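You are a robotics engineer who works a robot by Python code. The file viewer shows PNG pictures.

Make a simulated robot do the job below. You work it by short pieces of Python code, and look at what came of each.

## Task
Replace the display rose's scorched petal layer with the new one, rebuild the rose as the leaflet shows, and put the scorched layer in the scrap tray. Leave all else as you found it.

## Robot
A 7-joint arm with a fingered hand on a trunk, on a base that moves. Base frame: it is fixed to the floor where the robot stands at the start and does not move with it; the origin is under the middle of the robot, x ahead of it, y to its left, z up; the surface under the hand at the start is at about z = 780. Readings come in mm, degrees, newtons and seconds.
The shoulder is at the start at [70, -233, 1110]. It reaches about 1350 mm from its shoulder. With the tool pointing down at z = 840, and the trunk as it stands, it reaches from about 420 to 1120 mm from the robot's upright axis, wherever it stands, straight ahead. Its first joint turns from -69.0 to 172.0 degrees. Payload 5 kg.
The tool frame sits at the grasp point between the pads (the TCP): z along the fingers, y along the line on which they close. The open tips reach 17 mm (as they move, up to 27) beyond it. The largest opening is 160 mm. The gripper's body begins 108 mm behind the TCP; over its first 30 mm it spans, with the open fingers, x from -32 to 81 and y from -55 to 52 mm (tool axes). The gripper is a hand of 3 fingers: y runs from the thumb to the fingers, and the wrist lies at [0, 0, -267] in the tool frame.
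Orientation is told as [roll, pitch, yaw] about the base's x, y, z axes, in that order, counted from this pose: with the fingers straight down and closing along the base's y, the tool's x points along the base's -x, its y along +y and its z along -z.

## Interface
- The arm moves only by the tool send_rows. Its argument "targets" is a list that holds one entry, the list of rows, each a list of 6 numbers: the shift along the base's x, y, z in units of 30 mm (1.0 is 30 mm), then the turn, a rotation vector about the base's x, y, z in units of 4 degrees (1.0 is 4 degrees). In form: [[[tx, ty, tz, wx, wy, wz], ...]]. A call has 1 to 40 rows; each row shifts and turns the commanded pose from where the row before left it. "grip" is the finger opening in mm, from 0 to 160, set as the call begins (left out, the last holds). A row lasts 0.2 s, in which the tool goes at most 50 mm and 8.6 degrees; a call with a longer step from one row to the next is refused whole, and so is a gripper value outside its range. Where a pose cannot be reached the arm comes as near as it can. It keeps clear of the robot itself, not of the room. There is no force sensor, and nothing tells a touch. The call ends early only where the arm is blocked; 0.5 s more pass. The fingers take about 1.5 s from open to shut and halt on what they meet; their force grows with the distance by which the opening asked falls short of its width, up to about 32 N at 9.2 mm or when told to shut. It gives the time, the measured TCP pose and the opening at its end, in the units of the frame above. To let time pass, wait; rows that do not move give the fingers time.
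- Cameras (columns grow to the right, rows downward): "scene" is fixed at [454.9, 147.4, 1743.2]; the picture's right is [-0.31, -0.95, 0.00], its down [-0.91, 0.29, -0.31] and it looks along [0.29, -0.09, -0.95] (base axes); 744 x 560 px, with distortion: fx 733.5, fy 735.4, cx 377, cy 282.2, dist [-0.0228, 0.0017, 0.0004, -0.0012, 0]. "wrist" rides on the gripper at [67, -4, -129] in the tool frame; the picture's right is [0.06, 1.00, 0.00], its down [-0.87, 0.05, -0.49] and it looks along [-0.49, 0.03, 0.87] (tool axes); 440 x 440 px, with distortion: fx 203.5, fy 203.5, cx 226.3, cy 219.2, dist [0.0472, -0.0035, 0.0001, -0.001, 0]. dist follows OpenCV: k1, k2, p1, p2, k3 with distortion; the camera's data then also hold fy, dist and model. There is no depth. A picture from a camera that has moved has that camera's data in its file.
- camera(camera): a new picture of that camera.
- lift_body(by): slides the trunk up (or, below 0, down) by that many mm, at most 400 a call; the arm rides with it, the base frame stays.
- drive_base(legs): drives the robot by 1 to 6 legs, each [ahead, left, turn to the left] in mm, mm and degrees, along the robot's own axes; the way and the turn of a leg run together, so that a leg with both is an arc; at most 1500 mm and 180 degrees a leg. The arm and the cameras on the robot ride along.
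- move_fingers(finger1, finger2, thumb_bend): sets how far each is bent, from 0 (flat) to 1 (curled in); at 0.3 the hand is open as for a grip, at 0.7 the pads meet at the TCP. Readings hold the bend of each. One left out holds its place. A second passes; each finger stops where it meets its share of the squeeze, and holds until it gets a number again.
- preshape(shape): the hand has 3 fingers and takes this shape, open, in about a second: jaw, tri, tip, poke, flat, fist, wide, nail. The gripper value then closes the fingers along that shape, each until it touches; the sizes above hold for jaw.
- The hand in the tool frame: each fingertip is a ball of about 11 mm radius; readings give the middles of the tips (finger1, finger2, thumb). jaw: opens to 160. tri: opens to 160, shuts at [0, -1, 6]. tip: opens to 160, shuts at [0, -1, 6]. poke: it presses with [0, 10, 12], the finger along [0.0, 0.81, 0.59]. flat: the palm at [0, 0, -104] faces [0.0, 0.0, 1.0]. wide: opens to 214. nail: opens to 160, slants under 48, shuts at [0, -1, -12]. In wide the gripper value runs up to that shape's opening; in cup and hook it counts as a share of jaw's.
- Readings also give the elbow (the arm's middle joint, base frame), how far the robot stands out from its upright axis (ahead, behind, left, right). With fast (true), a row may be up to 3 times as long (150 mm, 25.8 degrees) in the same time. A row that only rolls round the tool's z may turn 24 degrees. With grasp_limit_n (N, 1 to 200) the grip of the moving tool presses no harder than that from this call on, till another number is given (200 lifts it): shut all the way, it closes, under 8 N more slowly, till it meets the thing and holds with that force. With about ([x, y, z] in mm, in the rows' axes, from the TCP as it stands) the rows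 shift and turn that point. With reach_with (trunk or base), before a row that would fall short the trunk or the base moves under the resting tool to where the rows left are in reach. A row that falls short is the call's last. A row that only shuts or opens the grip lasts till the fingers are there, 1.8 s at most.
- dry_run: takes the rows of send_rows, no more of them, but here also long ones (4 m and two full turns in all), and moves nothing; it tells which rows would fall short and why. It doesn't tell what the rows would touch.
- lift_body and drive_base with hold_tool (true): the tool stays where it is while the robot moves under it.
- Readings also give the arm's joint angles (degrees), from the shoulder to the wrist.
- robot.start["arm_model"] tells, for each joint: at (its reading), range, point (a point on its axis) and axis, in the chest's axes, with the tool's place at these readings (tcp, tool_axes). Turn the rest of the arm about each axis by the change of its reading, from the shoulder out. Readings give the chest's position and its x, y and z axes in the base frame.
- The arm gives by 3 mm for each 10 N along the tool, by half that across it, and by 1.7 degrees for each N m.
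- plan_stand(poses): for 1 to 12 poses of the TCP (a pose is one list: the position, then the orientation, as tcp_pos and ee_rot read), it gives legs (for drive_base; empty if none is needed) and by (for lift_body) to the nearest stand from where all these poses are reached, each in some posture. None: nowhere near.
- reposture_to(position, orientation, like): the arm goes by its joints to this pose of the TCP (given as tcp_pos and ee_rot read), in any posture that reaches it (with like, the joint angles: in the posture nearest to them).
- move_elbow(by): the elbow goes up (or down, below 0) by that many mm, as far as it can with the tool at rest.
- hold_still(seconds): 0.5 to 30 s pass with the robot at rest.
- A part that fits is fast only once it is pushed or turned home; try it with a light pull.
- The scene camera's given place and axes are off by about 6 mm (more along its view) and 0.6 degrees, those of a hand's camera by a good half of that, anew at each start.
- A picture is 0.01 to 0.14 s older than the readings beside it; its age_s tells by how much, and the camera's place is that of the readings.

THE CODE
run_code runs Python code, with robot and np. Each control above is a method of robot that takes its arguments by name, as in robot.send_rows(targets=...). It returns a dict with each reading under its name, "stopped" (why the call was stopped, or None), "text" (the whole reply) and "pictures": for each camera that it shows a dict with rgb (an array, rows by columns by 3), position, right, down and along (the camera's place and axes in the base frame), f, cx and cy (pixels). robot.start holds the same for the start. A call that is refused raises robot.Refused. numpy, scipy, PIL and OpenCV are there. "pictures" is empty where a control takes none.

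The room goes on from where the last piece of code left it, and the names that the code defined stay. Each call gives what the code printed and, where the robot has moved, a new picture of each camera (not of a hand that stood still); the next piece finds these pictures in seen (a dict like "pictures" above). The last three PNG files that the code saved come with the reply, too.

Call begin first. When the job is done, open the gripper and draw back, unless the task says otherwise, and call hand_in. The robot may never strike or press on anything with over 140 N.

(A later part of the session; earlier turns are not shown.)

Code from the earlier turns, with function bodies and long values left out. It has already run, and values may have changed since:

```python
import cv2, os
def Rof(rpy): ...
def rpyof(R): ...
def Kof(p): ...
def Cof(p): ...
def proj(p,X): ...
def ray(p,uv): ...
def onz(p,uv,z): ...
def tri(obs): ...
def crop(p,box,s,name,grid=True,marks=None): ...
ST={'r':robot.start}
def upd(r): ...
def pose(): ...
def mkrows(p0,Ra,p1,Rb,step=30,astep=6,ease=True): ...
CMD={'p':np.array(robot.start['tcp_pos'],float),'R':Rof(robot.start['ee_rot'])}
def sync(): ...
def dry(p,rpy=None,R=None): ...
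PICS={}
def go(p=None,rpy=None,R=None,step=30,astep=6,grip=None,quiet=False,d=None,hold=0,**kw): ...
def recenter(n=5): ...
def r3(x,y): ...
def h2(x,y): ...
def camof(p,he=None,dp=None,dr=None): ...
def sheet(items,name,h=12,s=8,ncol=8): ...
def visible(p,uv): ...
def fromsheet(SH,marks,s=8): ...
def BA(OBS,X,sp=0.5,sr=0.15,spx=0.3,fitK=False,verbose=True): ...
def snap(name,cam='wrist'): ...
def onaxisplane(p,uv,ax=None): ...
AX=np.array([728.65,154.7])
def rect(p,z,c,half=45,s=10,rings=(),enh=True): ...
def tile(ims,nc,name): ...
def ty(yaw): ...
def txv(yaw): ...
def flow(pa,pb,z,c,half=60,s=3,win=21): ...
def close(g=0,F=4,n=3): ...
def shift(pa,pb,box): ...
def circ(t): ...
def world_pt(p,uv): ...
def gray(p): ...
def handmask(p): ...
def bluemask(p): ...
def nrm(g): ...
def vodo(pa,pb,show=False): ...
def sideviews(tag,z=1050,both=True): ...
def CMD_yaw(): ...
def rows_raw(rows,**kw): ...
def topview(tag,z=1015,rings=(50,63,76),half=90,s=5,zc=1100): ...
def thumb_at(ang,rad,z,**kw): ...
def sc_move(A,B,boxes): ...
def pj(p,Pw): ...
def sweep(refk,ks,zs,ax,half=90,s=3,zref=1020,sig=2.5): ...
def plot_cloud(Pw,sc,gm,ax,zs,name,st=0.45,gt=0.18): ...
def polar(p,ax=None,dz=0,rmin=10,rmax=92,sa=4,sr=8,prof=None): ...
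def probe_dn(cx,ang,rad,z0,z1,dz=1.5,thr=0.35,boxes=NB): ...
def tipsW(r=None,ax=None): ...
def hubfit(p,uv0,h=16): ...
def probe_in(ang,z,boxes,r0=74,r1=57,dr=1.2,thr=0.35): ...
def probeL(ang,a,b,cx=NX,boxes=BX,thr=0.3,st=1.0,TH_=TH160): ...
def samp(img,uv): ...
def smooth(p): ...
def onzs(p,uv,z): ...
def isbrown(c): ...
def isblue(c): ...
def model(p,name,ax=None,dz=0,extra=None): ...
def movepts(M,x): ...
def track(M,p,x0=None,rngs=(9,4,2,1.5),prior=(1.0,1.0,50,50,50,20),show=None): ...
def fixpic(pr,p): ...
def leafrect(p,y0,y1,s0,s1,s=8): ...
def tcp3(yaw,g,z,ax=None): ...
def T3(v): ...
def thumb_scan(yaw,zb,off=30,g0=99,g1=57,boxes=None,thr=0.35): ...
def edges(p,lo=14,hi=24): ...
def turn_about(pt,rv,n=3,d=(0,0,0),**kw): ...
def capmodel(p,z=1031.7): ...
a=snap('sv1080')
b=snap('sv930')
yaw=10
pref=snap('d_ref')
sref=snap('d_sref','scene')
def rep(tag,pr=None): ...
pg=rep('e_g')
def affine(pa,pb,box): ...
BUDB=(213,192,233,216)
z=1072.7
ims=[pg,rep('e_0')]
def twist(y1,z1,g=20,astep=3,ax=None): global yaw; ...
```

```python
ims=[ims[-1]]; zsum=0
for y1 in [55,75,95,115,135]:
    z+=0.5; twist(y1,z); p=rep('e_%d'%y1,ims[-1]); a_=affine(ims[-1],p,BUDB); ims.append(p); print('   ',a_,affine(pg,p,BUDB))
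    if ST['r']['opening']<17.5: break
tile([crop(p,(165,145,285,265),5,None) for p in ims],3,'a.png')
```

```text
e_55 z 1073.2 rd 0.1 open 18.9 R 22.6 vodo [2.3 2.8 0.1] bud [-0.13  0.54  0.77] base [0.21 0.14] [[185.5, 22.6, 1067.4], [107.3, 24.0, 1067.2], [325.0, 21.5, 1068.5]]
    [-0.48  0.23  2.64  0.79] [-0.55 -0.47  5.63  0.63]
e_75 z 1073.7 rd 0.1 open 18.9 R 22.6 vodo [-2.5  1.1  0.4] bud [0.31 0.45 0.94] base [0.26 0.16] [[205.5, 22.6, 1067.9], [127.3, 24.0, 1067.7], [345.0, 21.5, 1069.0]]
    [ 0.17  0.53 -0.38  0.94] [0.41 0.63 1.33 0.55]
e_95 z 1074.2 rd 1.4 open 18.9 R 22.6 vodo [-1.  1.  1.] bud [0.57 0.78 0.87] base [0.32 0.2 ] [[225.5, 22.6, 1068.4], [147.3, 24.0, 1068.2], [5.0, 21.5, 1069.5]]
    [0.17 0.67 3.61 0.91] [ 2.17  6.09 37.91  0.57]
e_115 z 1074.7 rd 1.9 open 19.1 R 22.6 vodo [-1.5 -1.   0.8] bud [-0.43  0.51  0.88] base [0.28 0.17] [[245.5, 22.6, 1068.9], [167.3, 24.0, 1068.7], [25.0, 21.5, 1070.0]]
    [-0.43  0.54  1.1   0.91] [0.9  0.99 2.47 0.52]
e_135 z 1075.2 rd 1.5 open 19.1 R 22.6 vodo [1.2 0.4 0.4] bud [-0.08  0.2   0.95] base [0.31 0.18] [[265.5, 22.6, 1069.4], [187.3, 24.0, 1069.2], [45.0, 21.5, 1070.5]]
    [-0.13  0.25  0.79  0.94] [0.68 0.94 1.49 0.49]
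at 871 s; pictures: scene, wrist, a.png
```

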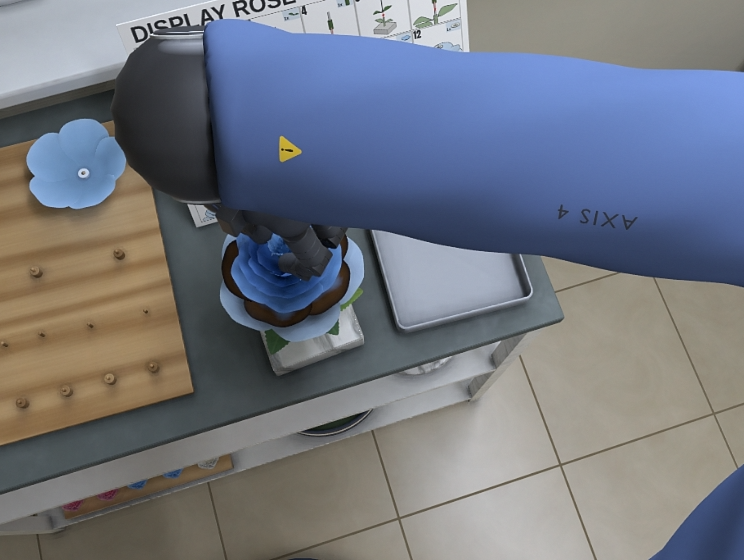

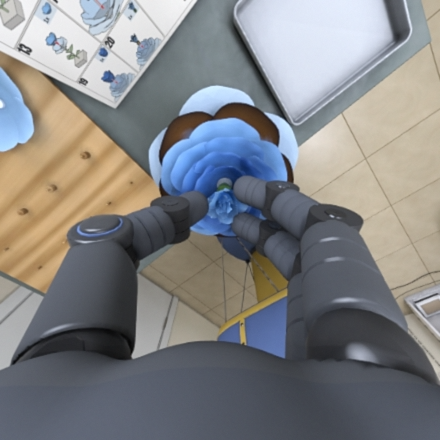

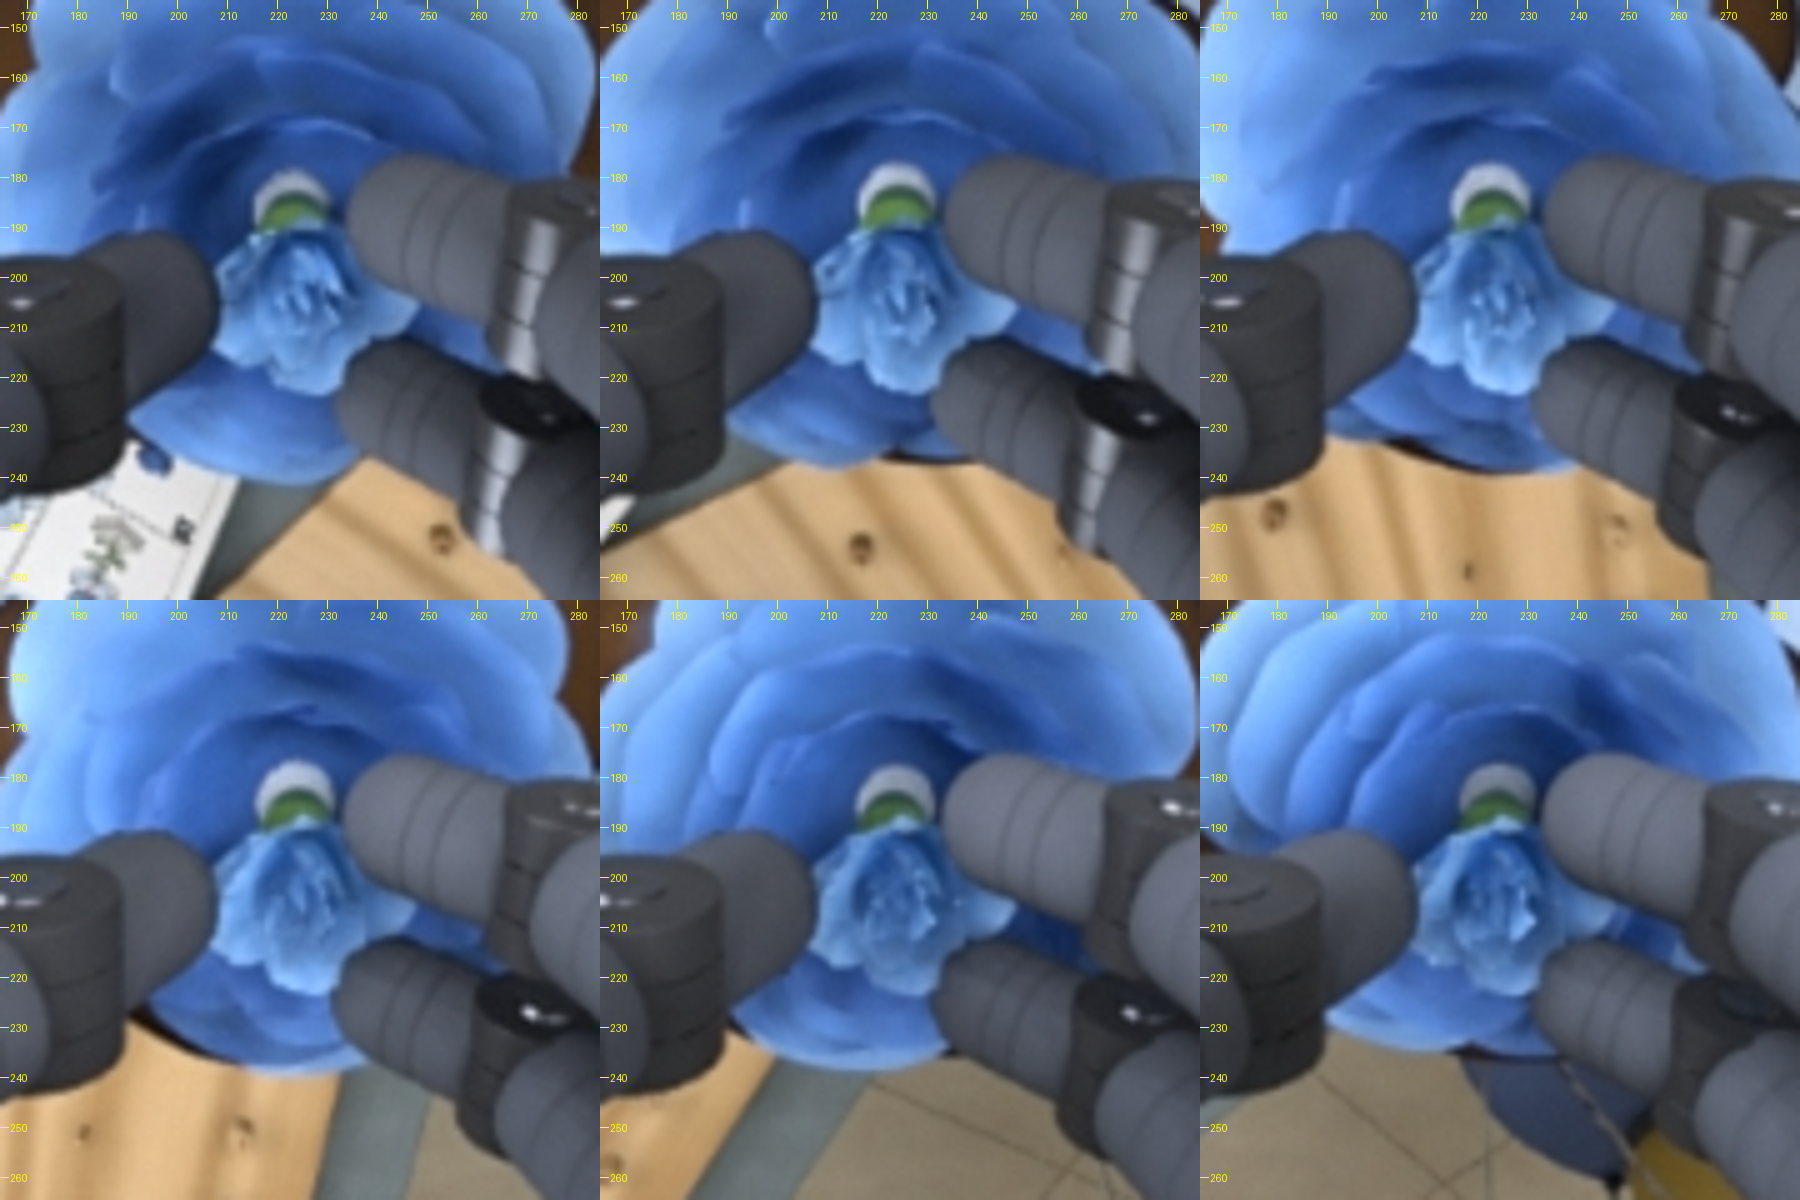

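```python
pr=ims[-1]; ims=[pr]
for i in range(3):
    z+=1.2; go(d=[0,0,1.2],step=1.2,quiet=True); p=rep('f_%d'%i,pr); ims.append(p); print('   ',affine(pr,p,BUDB),'L5',shift(pr,p,(195,148,250,170)).round(2))
    if vodo(pr,p)[0][2]<-1.8: break
tile([crop(p,(165,145,285,265),6,None) for p in ims],2,'a.png')
```

```text
f_0 z 1076.4 rd 1.4 open 19.1 R 22.6 vodo [-0.4 -0.2 -1. ] bud [-0.02 -0.01  0.99] base [0.29 0.16] [[265.5, 22.6, 1070.6], [187.3, 24.0, 1070.4], [45.0, 21.5, 1071.7]]
    [0.03 0.04 0.46 0.99] L5 [-0.15 -0.39  1.  ]
f_1 z 1077.6 rd 0.6 open 19.1 R 22.6 vodo [-0.7 -1.  -0.9] bud [0.01 0.02 0.98] base [0.29 0.17] [[265.5, 22.6, 1071.8], [187.3, 24.0, 1071.6], [45.0, 21.5, 1072.9]]
    [0.04 0.03 0.41 0.99] L5 [-1.16 -0.58  1.  ]
f_2 z 1078.8 rd 0.9 open 19.1 R 22.6 vodo [-0.4 -0.7 -1.2] bud [ 0.02 -0.01  0.98] base [0.27 0.18] [[265.5, 22.6, 1073.0], [187.3, 24.0, 1072.8], [45.0, 21.5, 1074.1]]
    [0.04 0.01 0.48 0.99] L5 [-0.58 -0.62  1.  ]
at 873 s; pictures: scene, wrist, a.png
```

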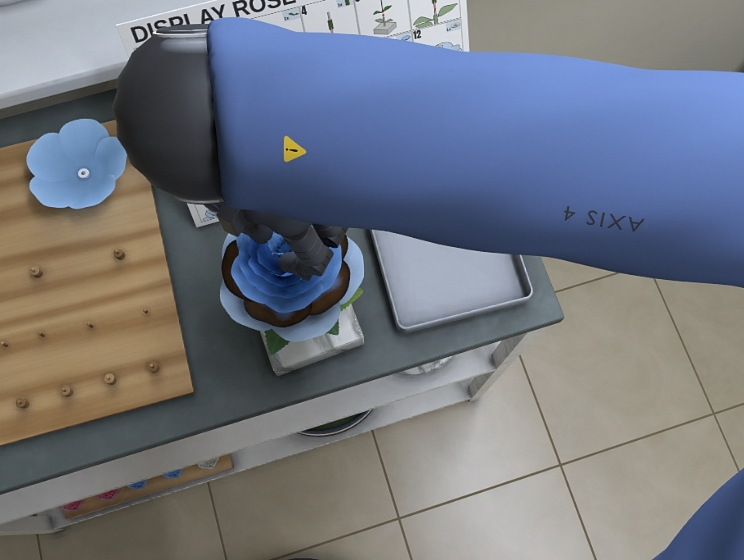

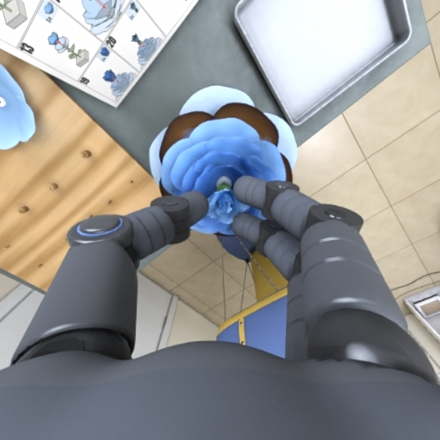

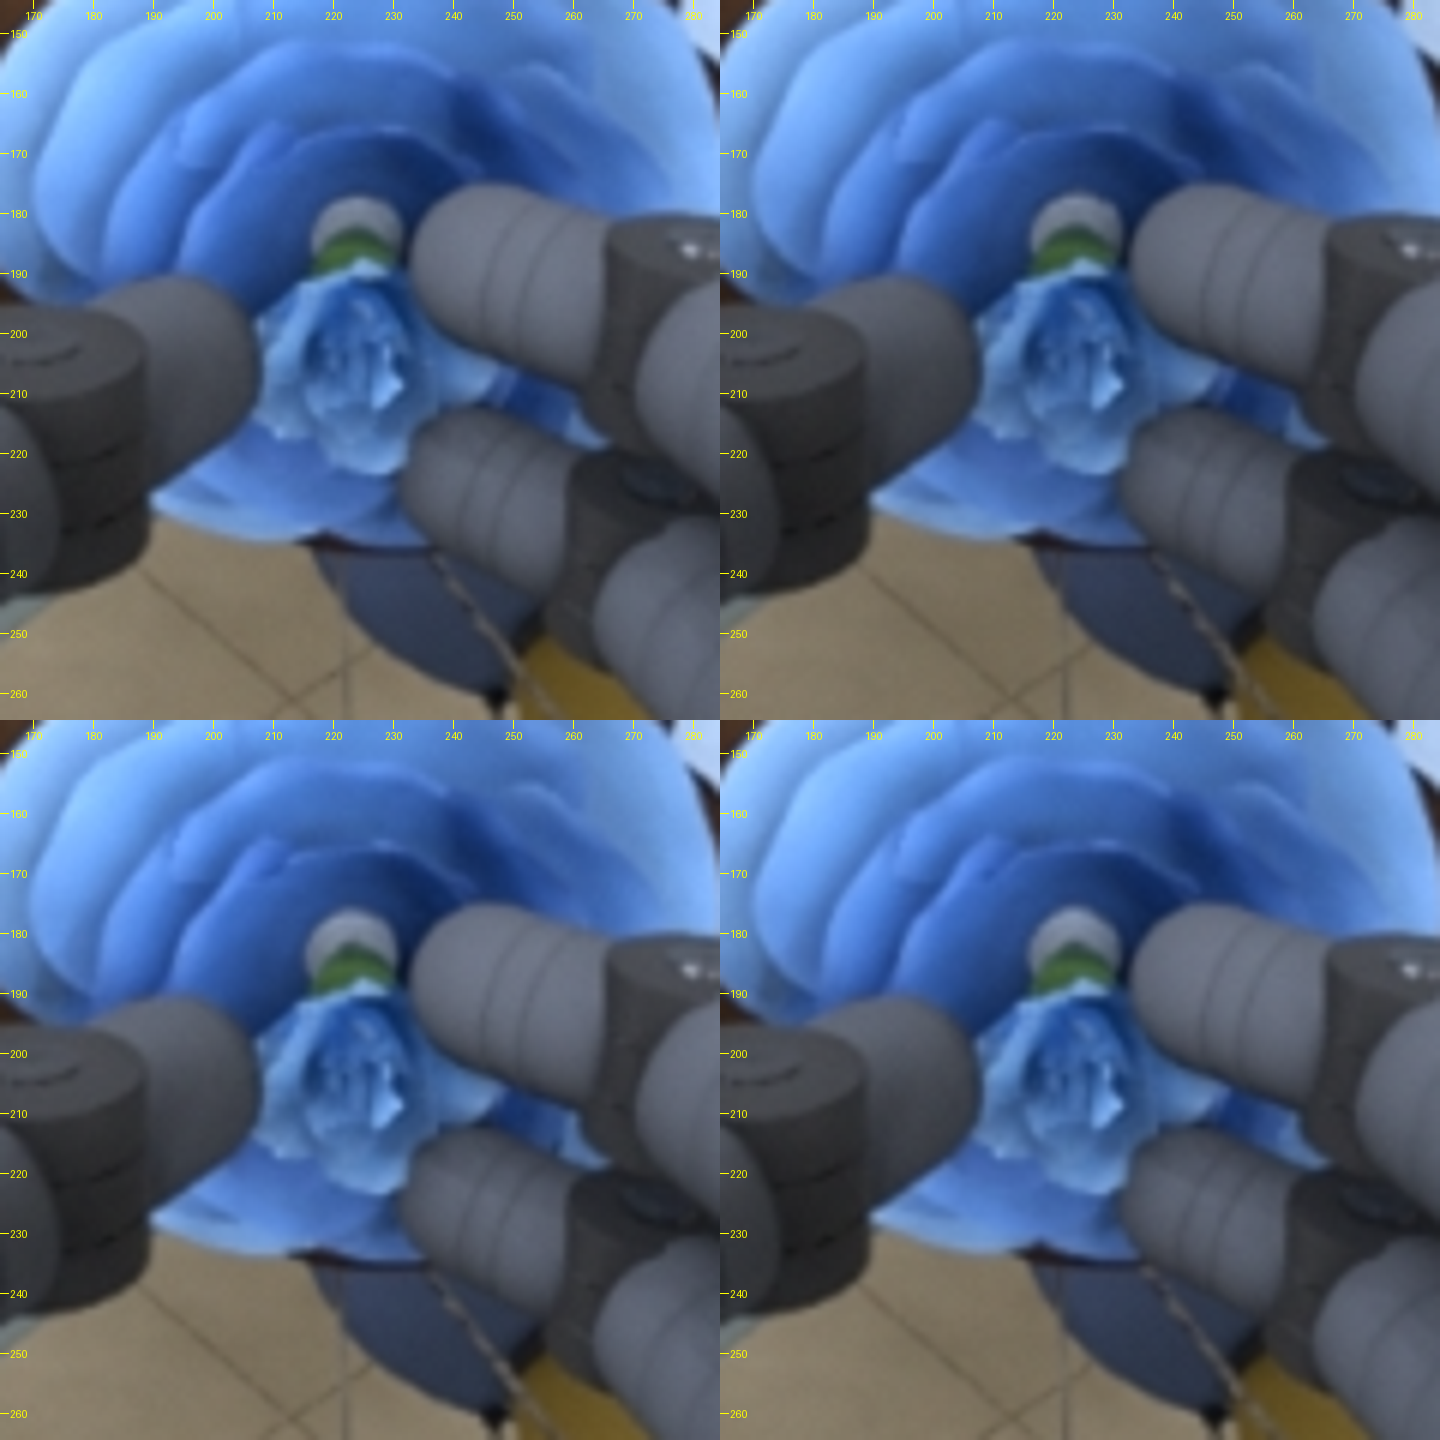

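```python
ims=[]
for i in range(8):
    z+=1.5; go(d=[0,0,1.5],step=1.5,quiet=True); p=rep('g_%d'%i,pr); print('   ',affine(pr,p,BUDB),'cap',shift(pr,p,(215,183,232,192)).round(2))
    if i%2: ims.append(p)
    if vodo(pr,p)[0][2]<-2.4: break
tile([crop(p,(165,145,285,265),6,None) for p in ims or [p]],2,'a.png')
```

```text
g_0 z 1080.3 rd 1.8 open 19.1 R 22.6 vodo [-0.3 -0.3 -1. ] bud [0.01 0.01 0.98] base [0.29 0.18] [[265.5, 22.6, 1074.5], [187.3, 24.0, 1074.3], [45.0, 21.5, 1075.6]]
    [0.03 0.01 0.48 0.99] cap [-0.17 -0.41  0.96]
g_1 z 1081.8 rd 2.0 open 19.1 R 22.6 vodo [-0.3 -1.1 -0.2] bud [ 0.05 -0.04  0.98] base [0.3  0.16] [[265.5, 22.6, 1076.0], [187.3, 24.0, 1075.8], [45.0, 21.5, 1077.1]]
    [ 0.06 -0.03  0.62  0.99] cap [-0.45 -0.33  0.94]
g_2 z 1083.3 rd 3.0 open 19.1 R 22.6 vodo [-0.1 -0.5  0.4] bud [ 0.04 -0.05  0.98] base [0.3 0.2] [[265.5, 22.6, 1077.5], [187.3, 24.0, 1077.3], [45.0, 21.5, 1078.6]]
    [ 0.04 -0.04  0.58  0.99] cap [-0.21 -0.55  0.89]
g_3 z 1084.8 rd 1.9 open 19.1 R 22.6 vodo [-0.4 -0.6 -1.1] bud [ 0.01 -0.03  0.98] base [0.32 0.19] [[265.5, 22.6, 1079.0], [187.3, 24.0, 1078.8], [45.0, 21.5, 1080.1]]
    [ 0.03 -0.02  0.57  0.99] cap [-0.23 -0.55  0.9 ]
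g_4 z 1086.3 rd 2.2 open 19.1 R 22.6 vodo [-0.4 -1.4 -1. ] bud [ 0.05 -0.04  0.98] base [0.32 0.19] [[265.5, 22.6, 1080.5], [187.3, 24.0, 1080.3], [45.0, 21.5, 1081.6]]
    [ 0.05 -0.02  0.45  0.99] cap [-0.39 -0.5   0.88]
g_5 z 1087.8 rd 1.5 open 19.1 R 22.6 vodo [-1.2 -0.9 -0.1] bud [ 0.06 -0.01  0.98] base [0.33 0.2 ] [[265.5, 22.6, 1082.0], [187.3, 24.0, 1081.8], [45.0, 21.5, 1083.1]]
    [ 0.05 -0.03  0.44  0.99] cap [-0.21 -0.69  0.8 ]
g_6 z 1089.3 rd 1.3 open 19.1 R 22.6 vodo [-0.6 -0.7  0.1] bud [ 0.03 -0.03  0.98] base [0.31 0.2 ] [[265.5, 22.6, 1083.5], [187.3, 24.0, 1083.3], [45.0, 21.5, 1084.6]]
    [ 0.04 -0.02  0.49  0.99] cap [ 0.01 -0.68  0.76]
g_7 z 1090.8 rd 0.4 open 19.1 R 22.6 vodo [-0.3 -0.4 -0.8] bud [ 0.02 -0.01  0.98] base [0.33 0.21] [[265.5, 22.6, 1085.0], [187.3, 24.0, 1084.8], [45.0, 21.5, 1086.1]]
    [ 0.04 -0.03  0.57  0.99] cap [ 0.17 -0.71  0.73]
at 878 s; pictures: scene, wrist, a.png
```

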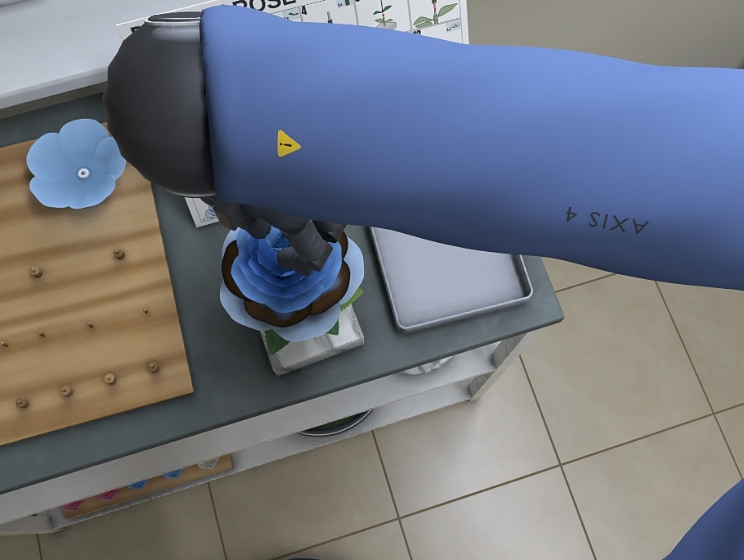

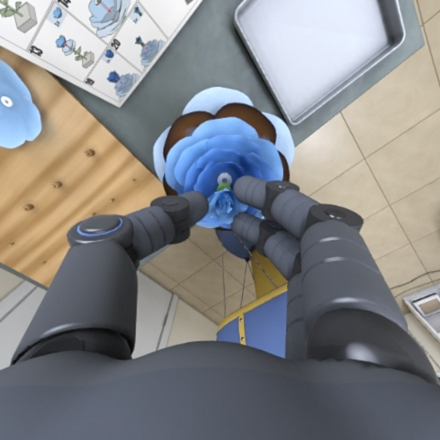

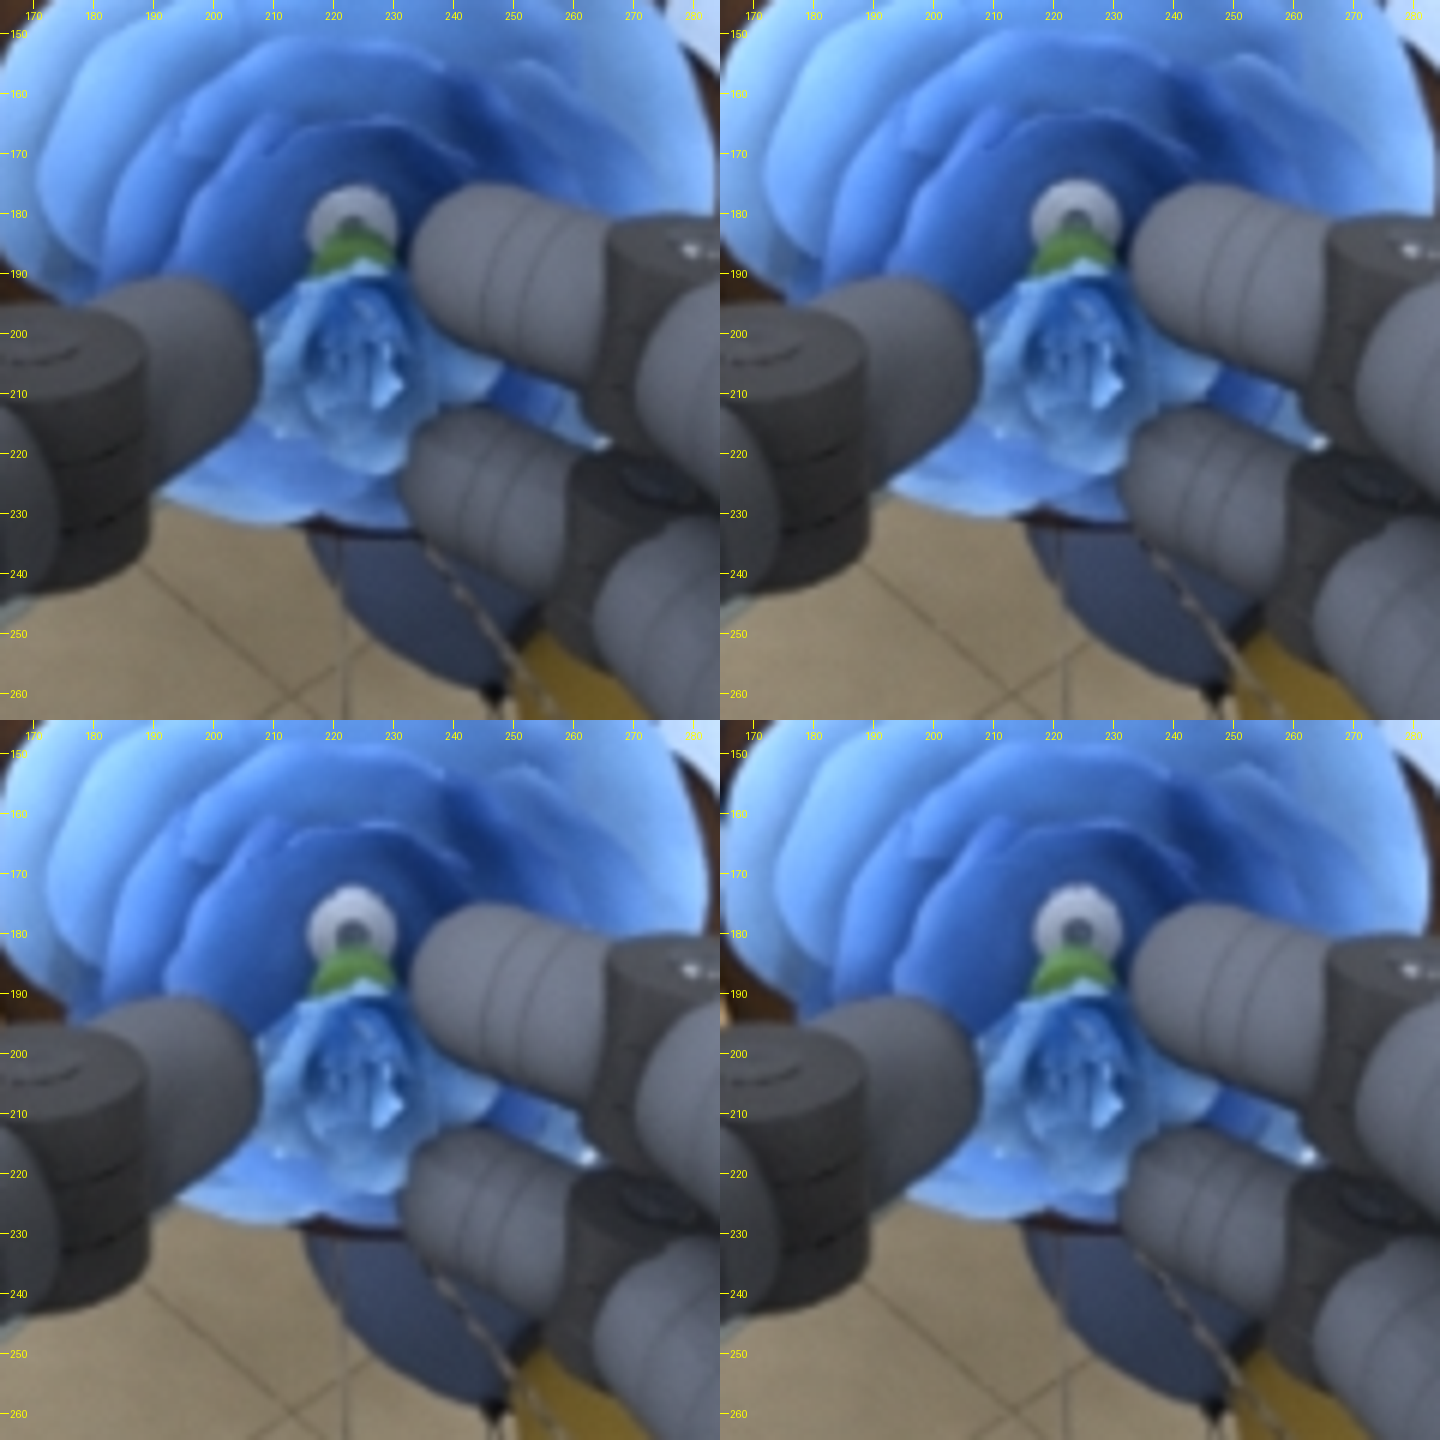

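```python
BUDHOME=dict(yaw=10,z=1071.5,g=20); pbud=PICS['g_7']
go(tcp3(135,20,1112),step=6,quiet=True); z=1112; V=[snap('rt135')]
for y1 in [200,60,-10,-75]:
    twist(y1,z,astep=7); go(hold=1,quiet=True); V.append(snap('rt%d'%y1))
ims=[]
for p in V:
    uv=proj(p,np.array([np.r_[AX,z_] for z_ in (1020,1025,1030,1035)])); u,v=uv[2].astype(int); ims.append(crop(p,(u-20,v-20,u+20,v+20),12,None,marks=uv))
ims.append(crop(V[-1],(200,175,250,225),9.6,None))
tile(ims,3,'a.png'); print(affine(pbud,V[-1],BUDB),ST['r']['opening'])
```

```text
None 18.6
at 893 s; pictures: scene, wrist, a.png
```

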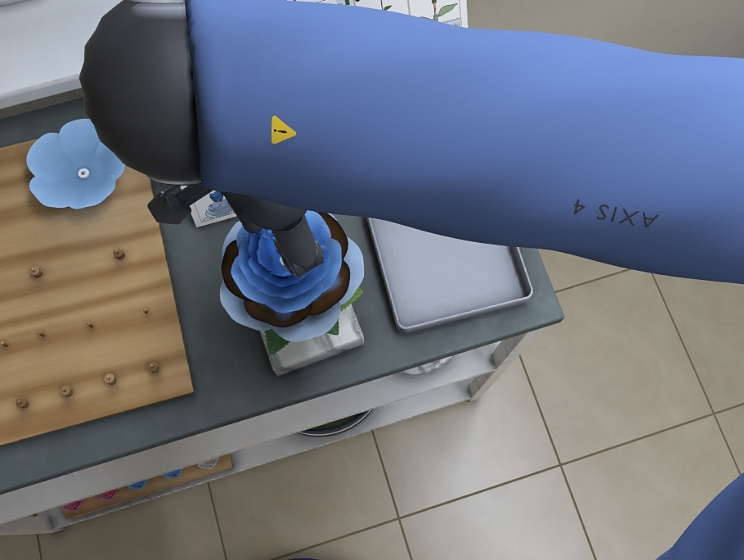

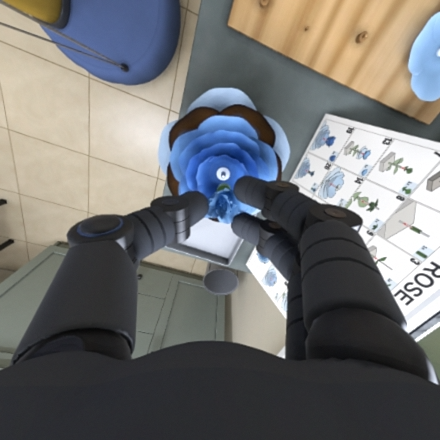

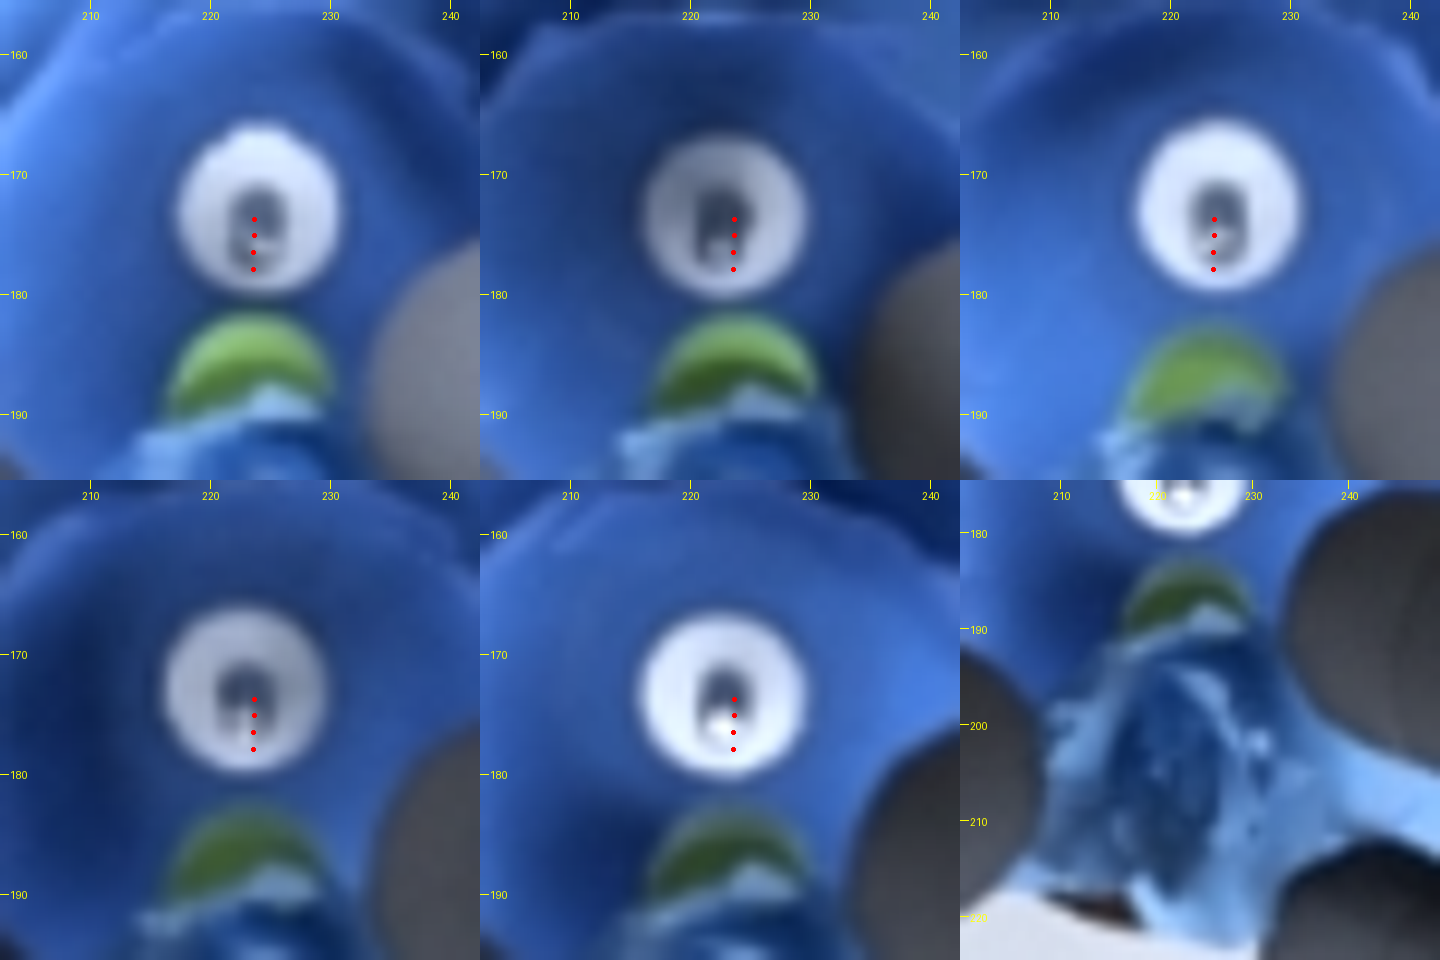

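```python
go(tcp3(yaw,20,1135),step=10,quiet=True); twist(10,1135,astep=7)
F1=np.array([721.8,365.8])
go(tcp3(10,20,1135,F1),step=25,quiet=True); go(tcp3(10,20,885,F1),step=25,hold=2,quiet=True); V=[snap('f1_10')]
for y1 in [100,190,100,10,-70,10]:
    twist(y1,885,astep=7,ax=F1); go(hold=1,quiet=True); V.append(snap('f1_%d_%d'%(y1,len(V))))
ims=[]
for p in V[:6]:
    uv=proj(p,np.array([np.r_[F1,z_] for z_ in (787,800,807)])); u,v=uv[1].astype(int); ims.append(crop(p,(u-20,v-20,u+20,v+20),12,None,marks=uv))
tile(ims,3,'a.png'); print(ST['r']['opening'])
```

```text
18.5
at 922 s; pictures: scene, wrist, a.png
```

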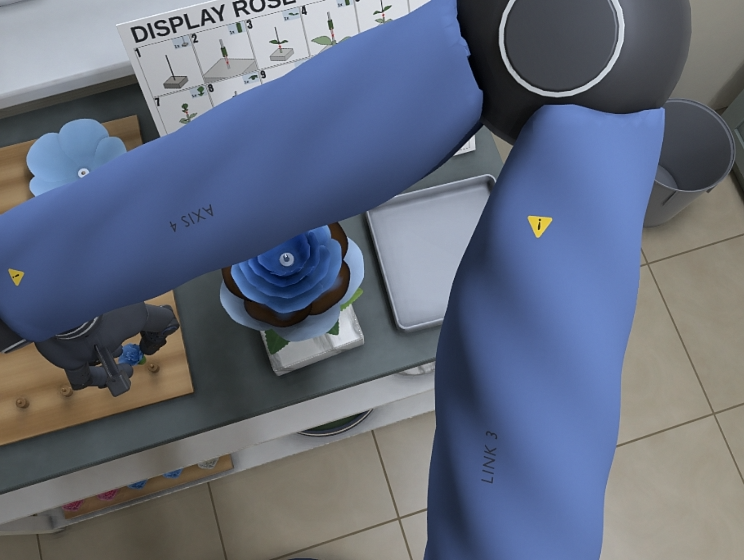

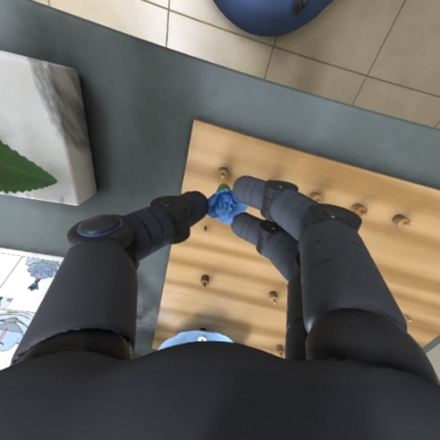

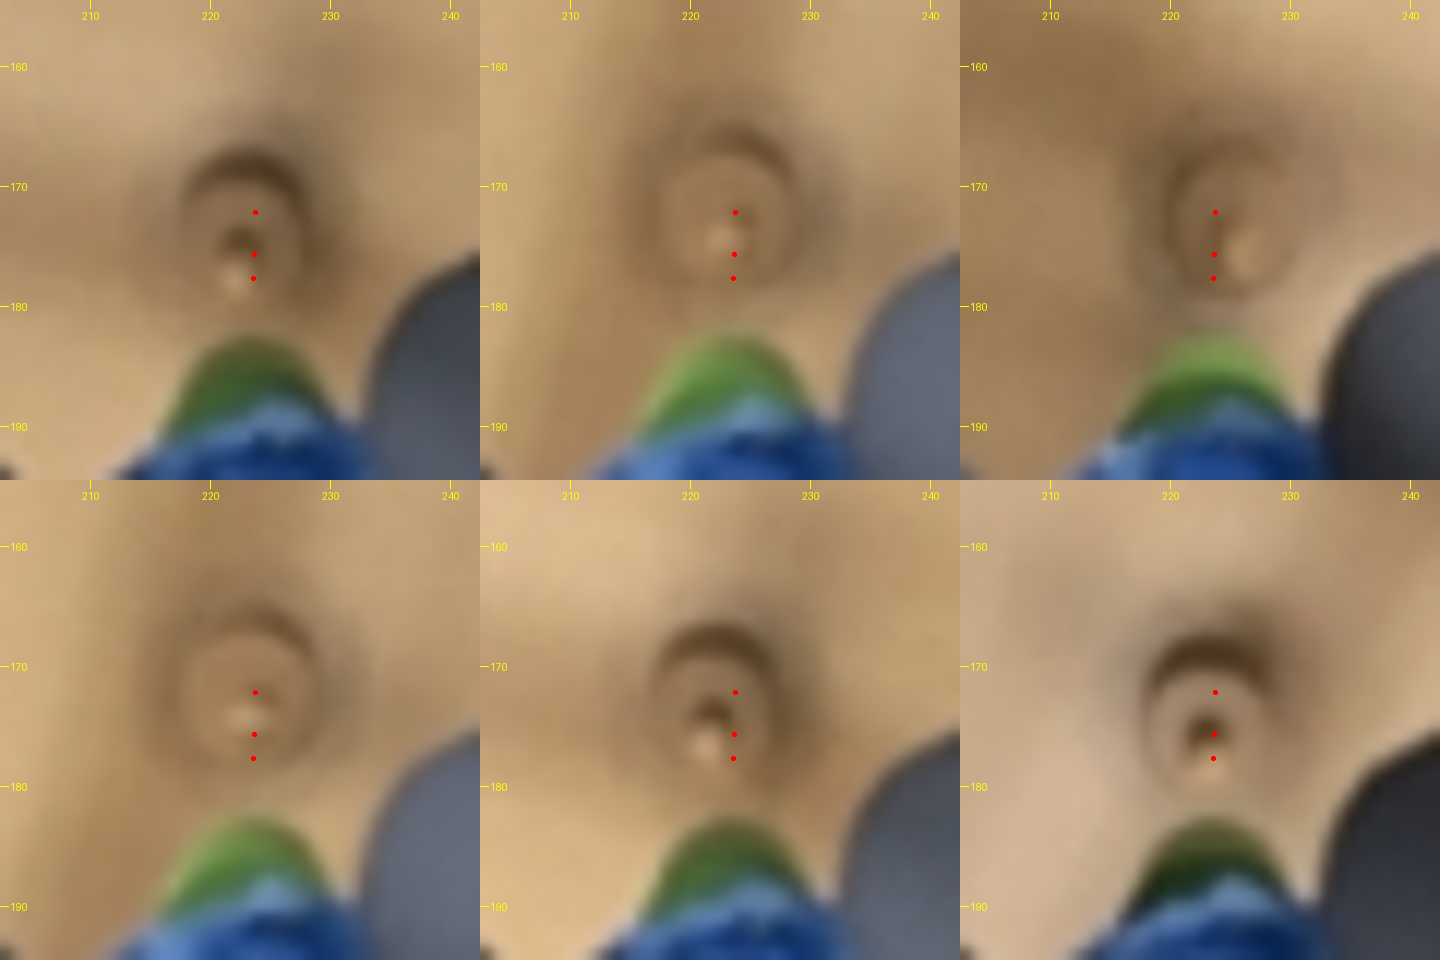

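```python
F1=np.array([722.4,364.3]); AX=np.array([728.3,154.65])
go(tcp3(10,20,860,F1),step=8,hold=1,quiet=True); pr=snap('f1_ref'); ims=[pr]
for z in [856,853,851,849,847.5,846]:
    go(tcp3(10,20,z,F1),step=1.5,quiet=True); p=snap('f1_%g'%z); e=vodo(pr,p)[0]; a_=affine(pr,p,BUDB); print(z,e[:3].round(1),a_,shift(pr,p,(215,183,232,192)).round(2),ST['r']['opening']); ims.append(p)
    if e[2]>1.2 or (a_ is not None and np.hypot(*a_[:2])>0.8): break
tile([crop(p,(195,160,255,230),8,None) for p in ims],4,'a.png')
```

```text
856 [ 0.1  0.2 -0.2] [-0.07  0.16 -0.11  0.99] [ 0.   -0.28  0.99] 18.5
853 [ 0.4  0.1 -0.3] [-0.07  0.16 -0.15  0.99] [-0.02 -0.34  0.98] 18.5
851 [-0.3  0.6 -1. ] [-0.11  0.2  -0.37  0.98] [ 0.12 -0.28  0.95] 18.6
849 [ 0.1  0.8 -0.3] [-0.16  0.21 -0.23  0.97] [ 0.03 -0.29  0.92] 18.7
847.5 [ 0.2 -0.  -0.3] [-0.14  0.22  0.11  0.97] [ 0.04 -0.39  0.86] 18.7
846 [ 0.2 -0.1  0.1] [-0.13  0.21  0.24  0.96] [ 0.13 -0.49  0.84] 18.7
at 928 s; pictures: scene, wrist, a.png
```

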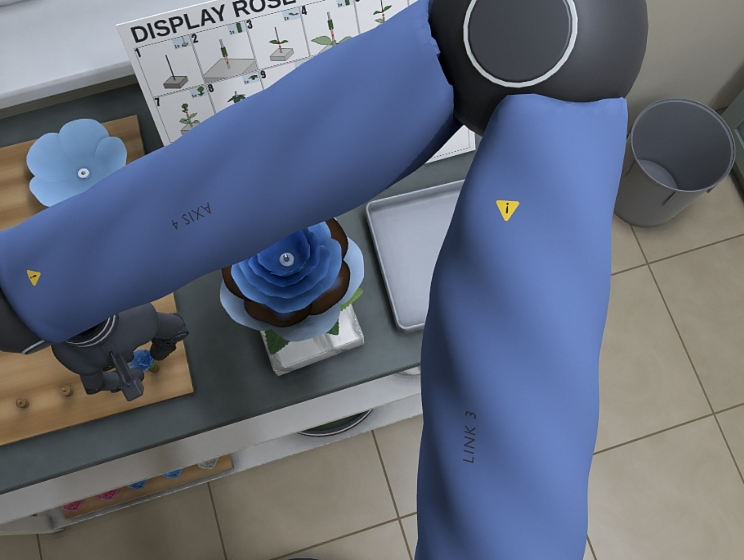

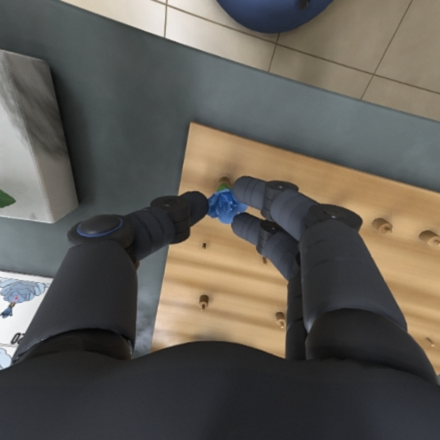

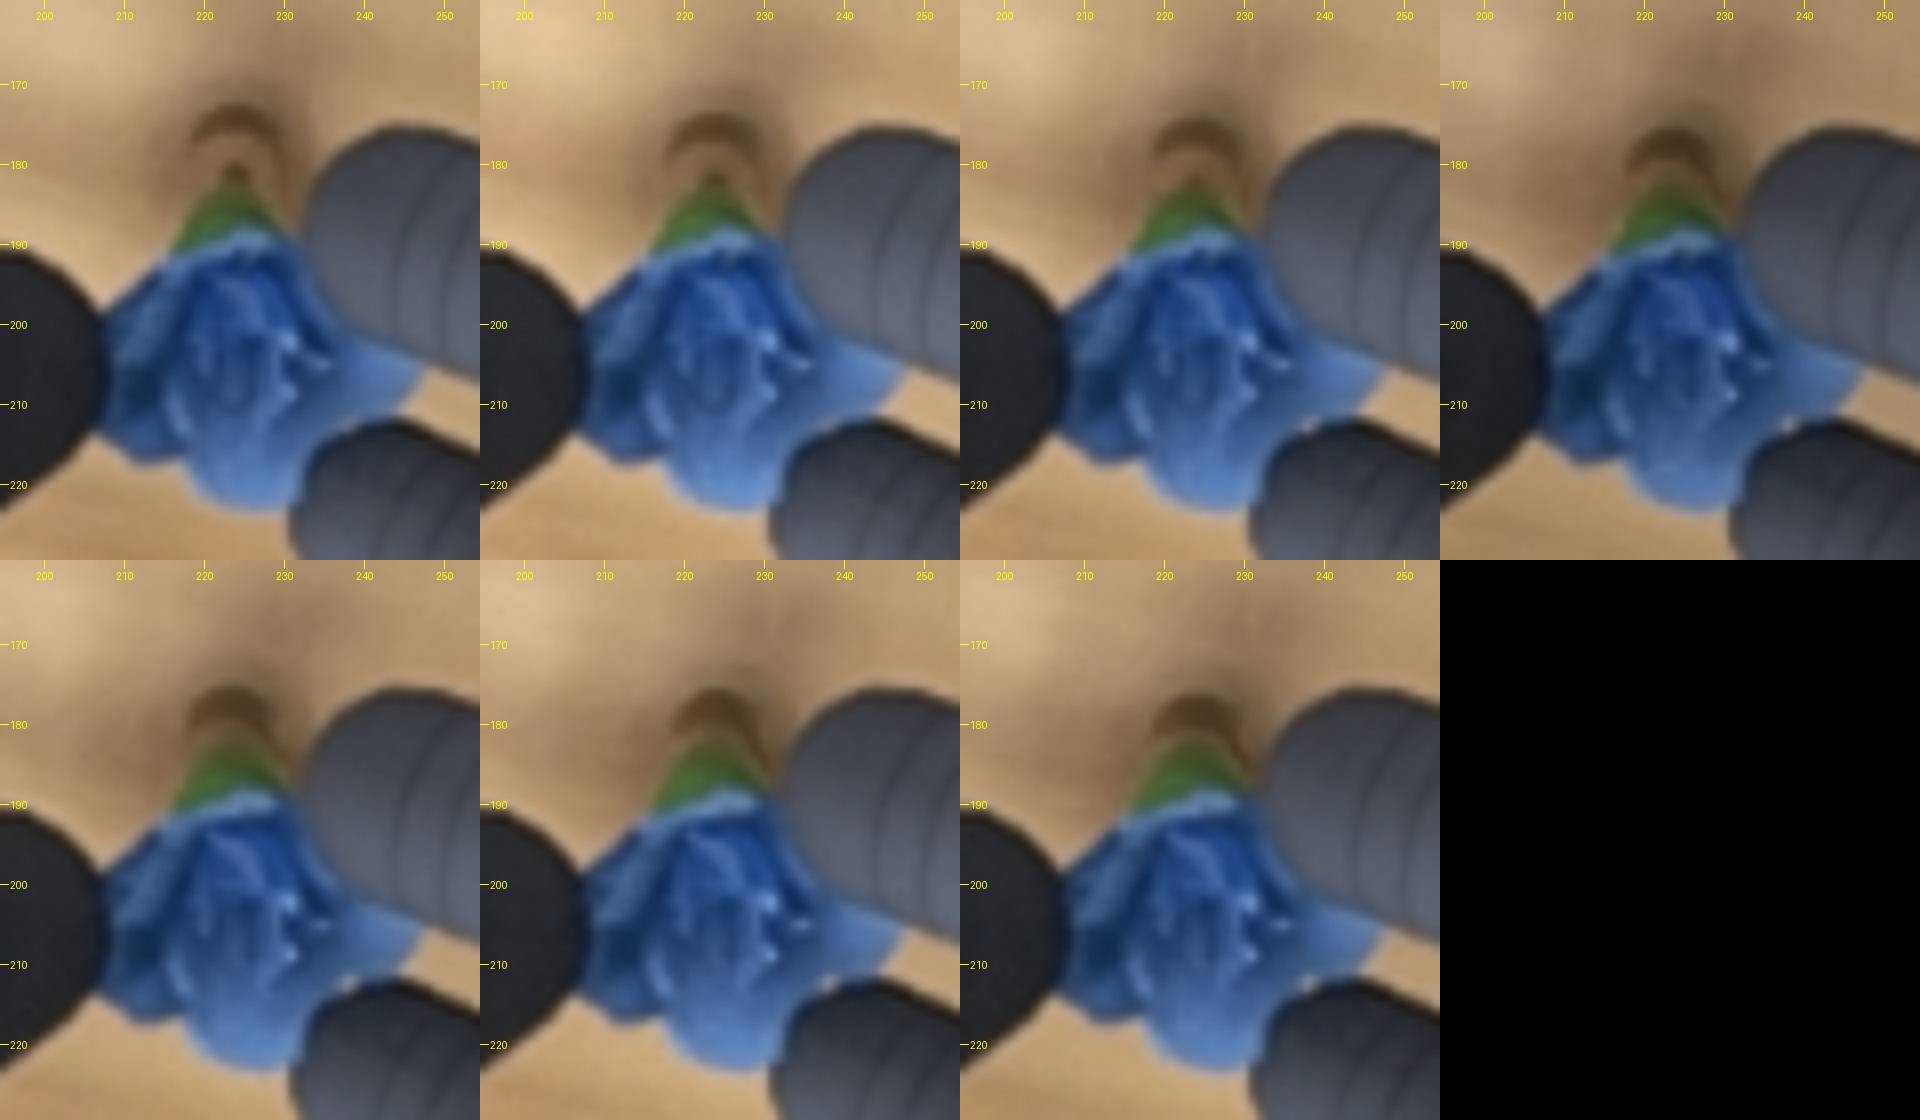

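```python
for z in [845,844,843,842,841,840]:
    go(tcp3(10,20,z,F1),step=1.5,quiet=True); p=snap('f1_%g'%z); e=vodo(pr,p)[0]; a_=affine(pr,p,BUDB); print(z,e[:3].round(1),a_,shift(pr,p,(215,183,232,192)).round(2),ST['r']['opening'])
    if e[2]>0.7 or (a_ is not None and np.hypot(*a_[:2])>0.8): break
crop(p,(195,160,255,230),8,'a.png')
```

```text
845 [-0.2  0.3 -0.2] [-0.13  0.2   0.19  0.95] [ 0.05 -2.24  0.82] 18.7
844 [-0.3  0.3  0.2] [-0.14  0.23  0.02  0.95] [ 0.27 -2.27  0.82] 18.7
843 [-0.3  0.   0.4] [-0.12  0.21  0.2   0.94] [ 0.07 -2.56  0.84] 18.7
842 [0.2 0.4 0.3] [-0.03  0.35  0.72  0.93] [ 0.06 -2.51  0.84] 19.1
841 [0.3 0.3 1.1] [-0.02  0.45  1.16  0.94] [ 0.18 -2.48  0.83] 19.4
at 931 s; pictures: scene, wrist, a.png
```

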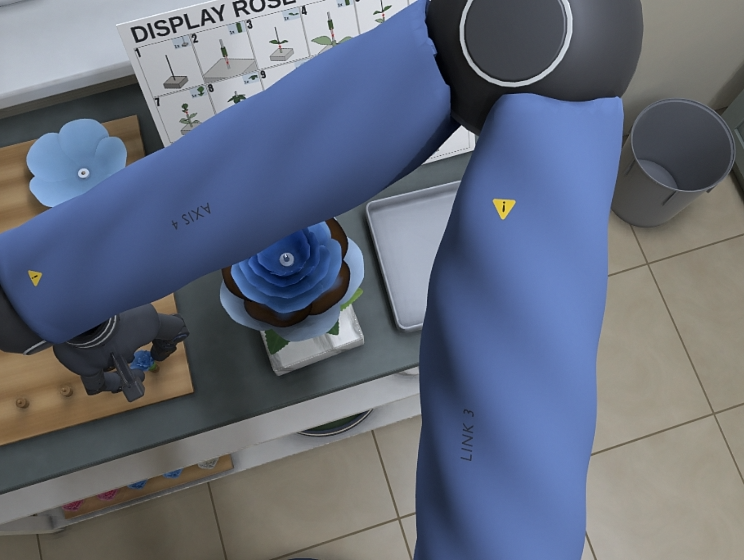

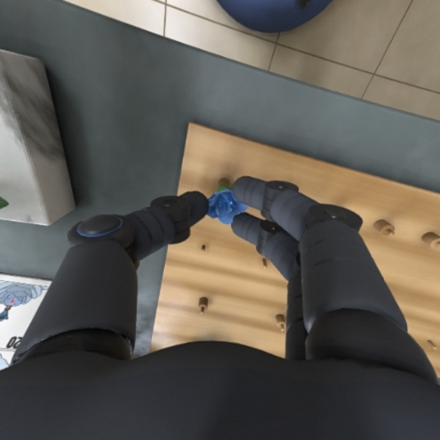

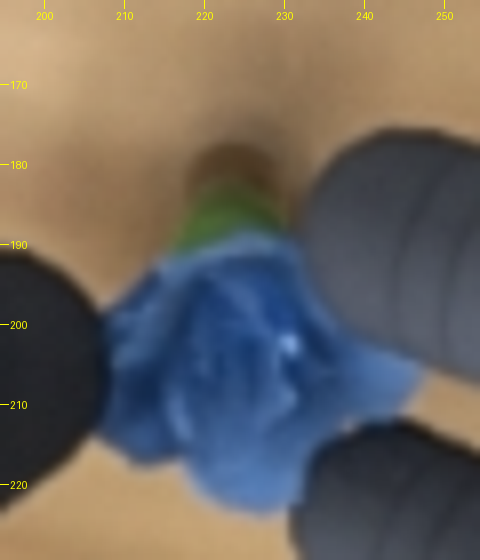

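```python
go(tcp3(10,20,842.4,F1),step=1.5,quiet=True); pb0=snap('bud_parked_g')
go(grip=25,hold=3,quiet=True); go(grip=44,hold=4,quiet=True); pb1=snap('bud_parked_o'); print(affine(pb0,pb1,BUDB))
BUDPARK=dict(p=CMD['p'].copy(),yaw=10)
go(d=[0,0,25],step=6,quiet=True); go(d=[0,0,60],step=20,grasp_limit_n=200,quiet=True)
go([CMD['p'][0],CMD['p'][1],1130],step=35,quiet=True)
go([790,155,1130],[0,0,0],step=35,grip=140,quiet=True); go([790,155,1110],hold=2,quiet=True)
p=snap('tc_k'); polar(p,rmin=0).save('a.png'); rect(p,1050,AX,55,9,(25,36,46),enh=True).save('b.png')
```

```text
[-0.17  0.    0.08  0.93]
at 941 s; pictures: scene, wrist, a.png, b.png
```

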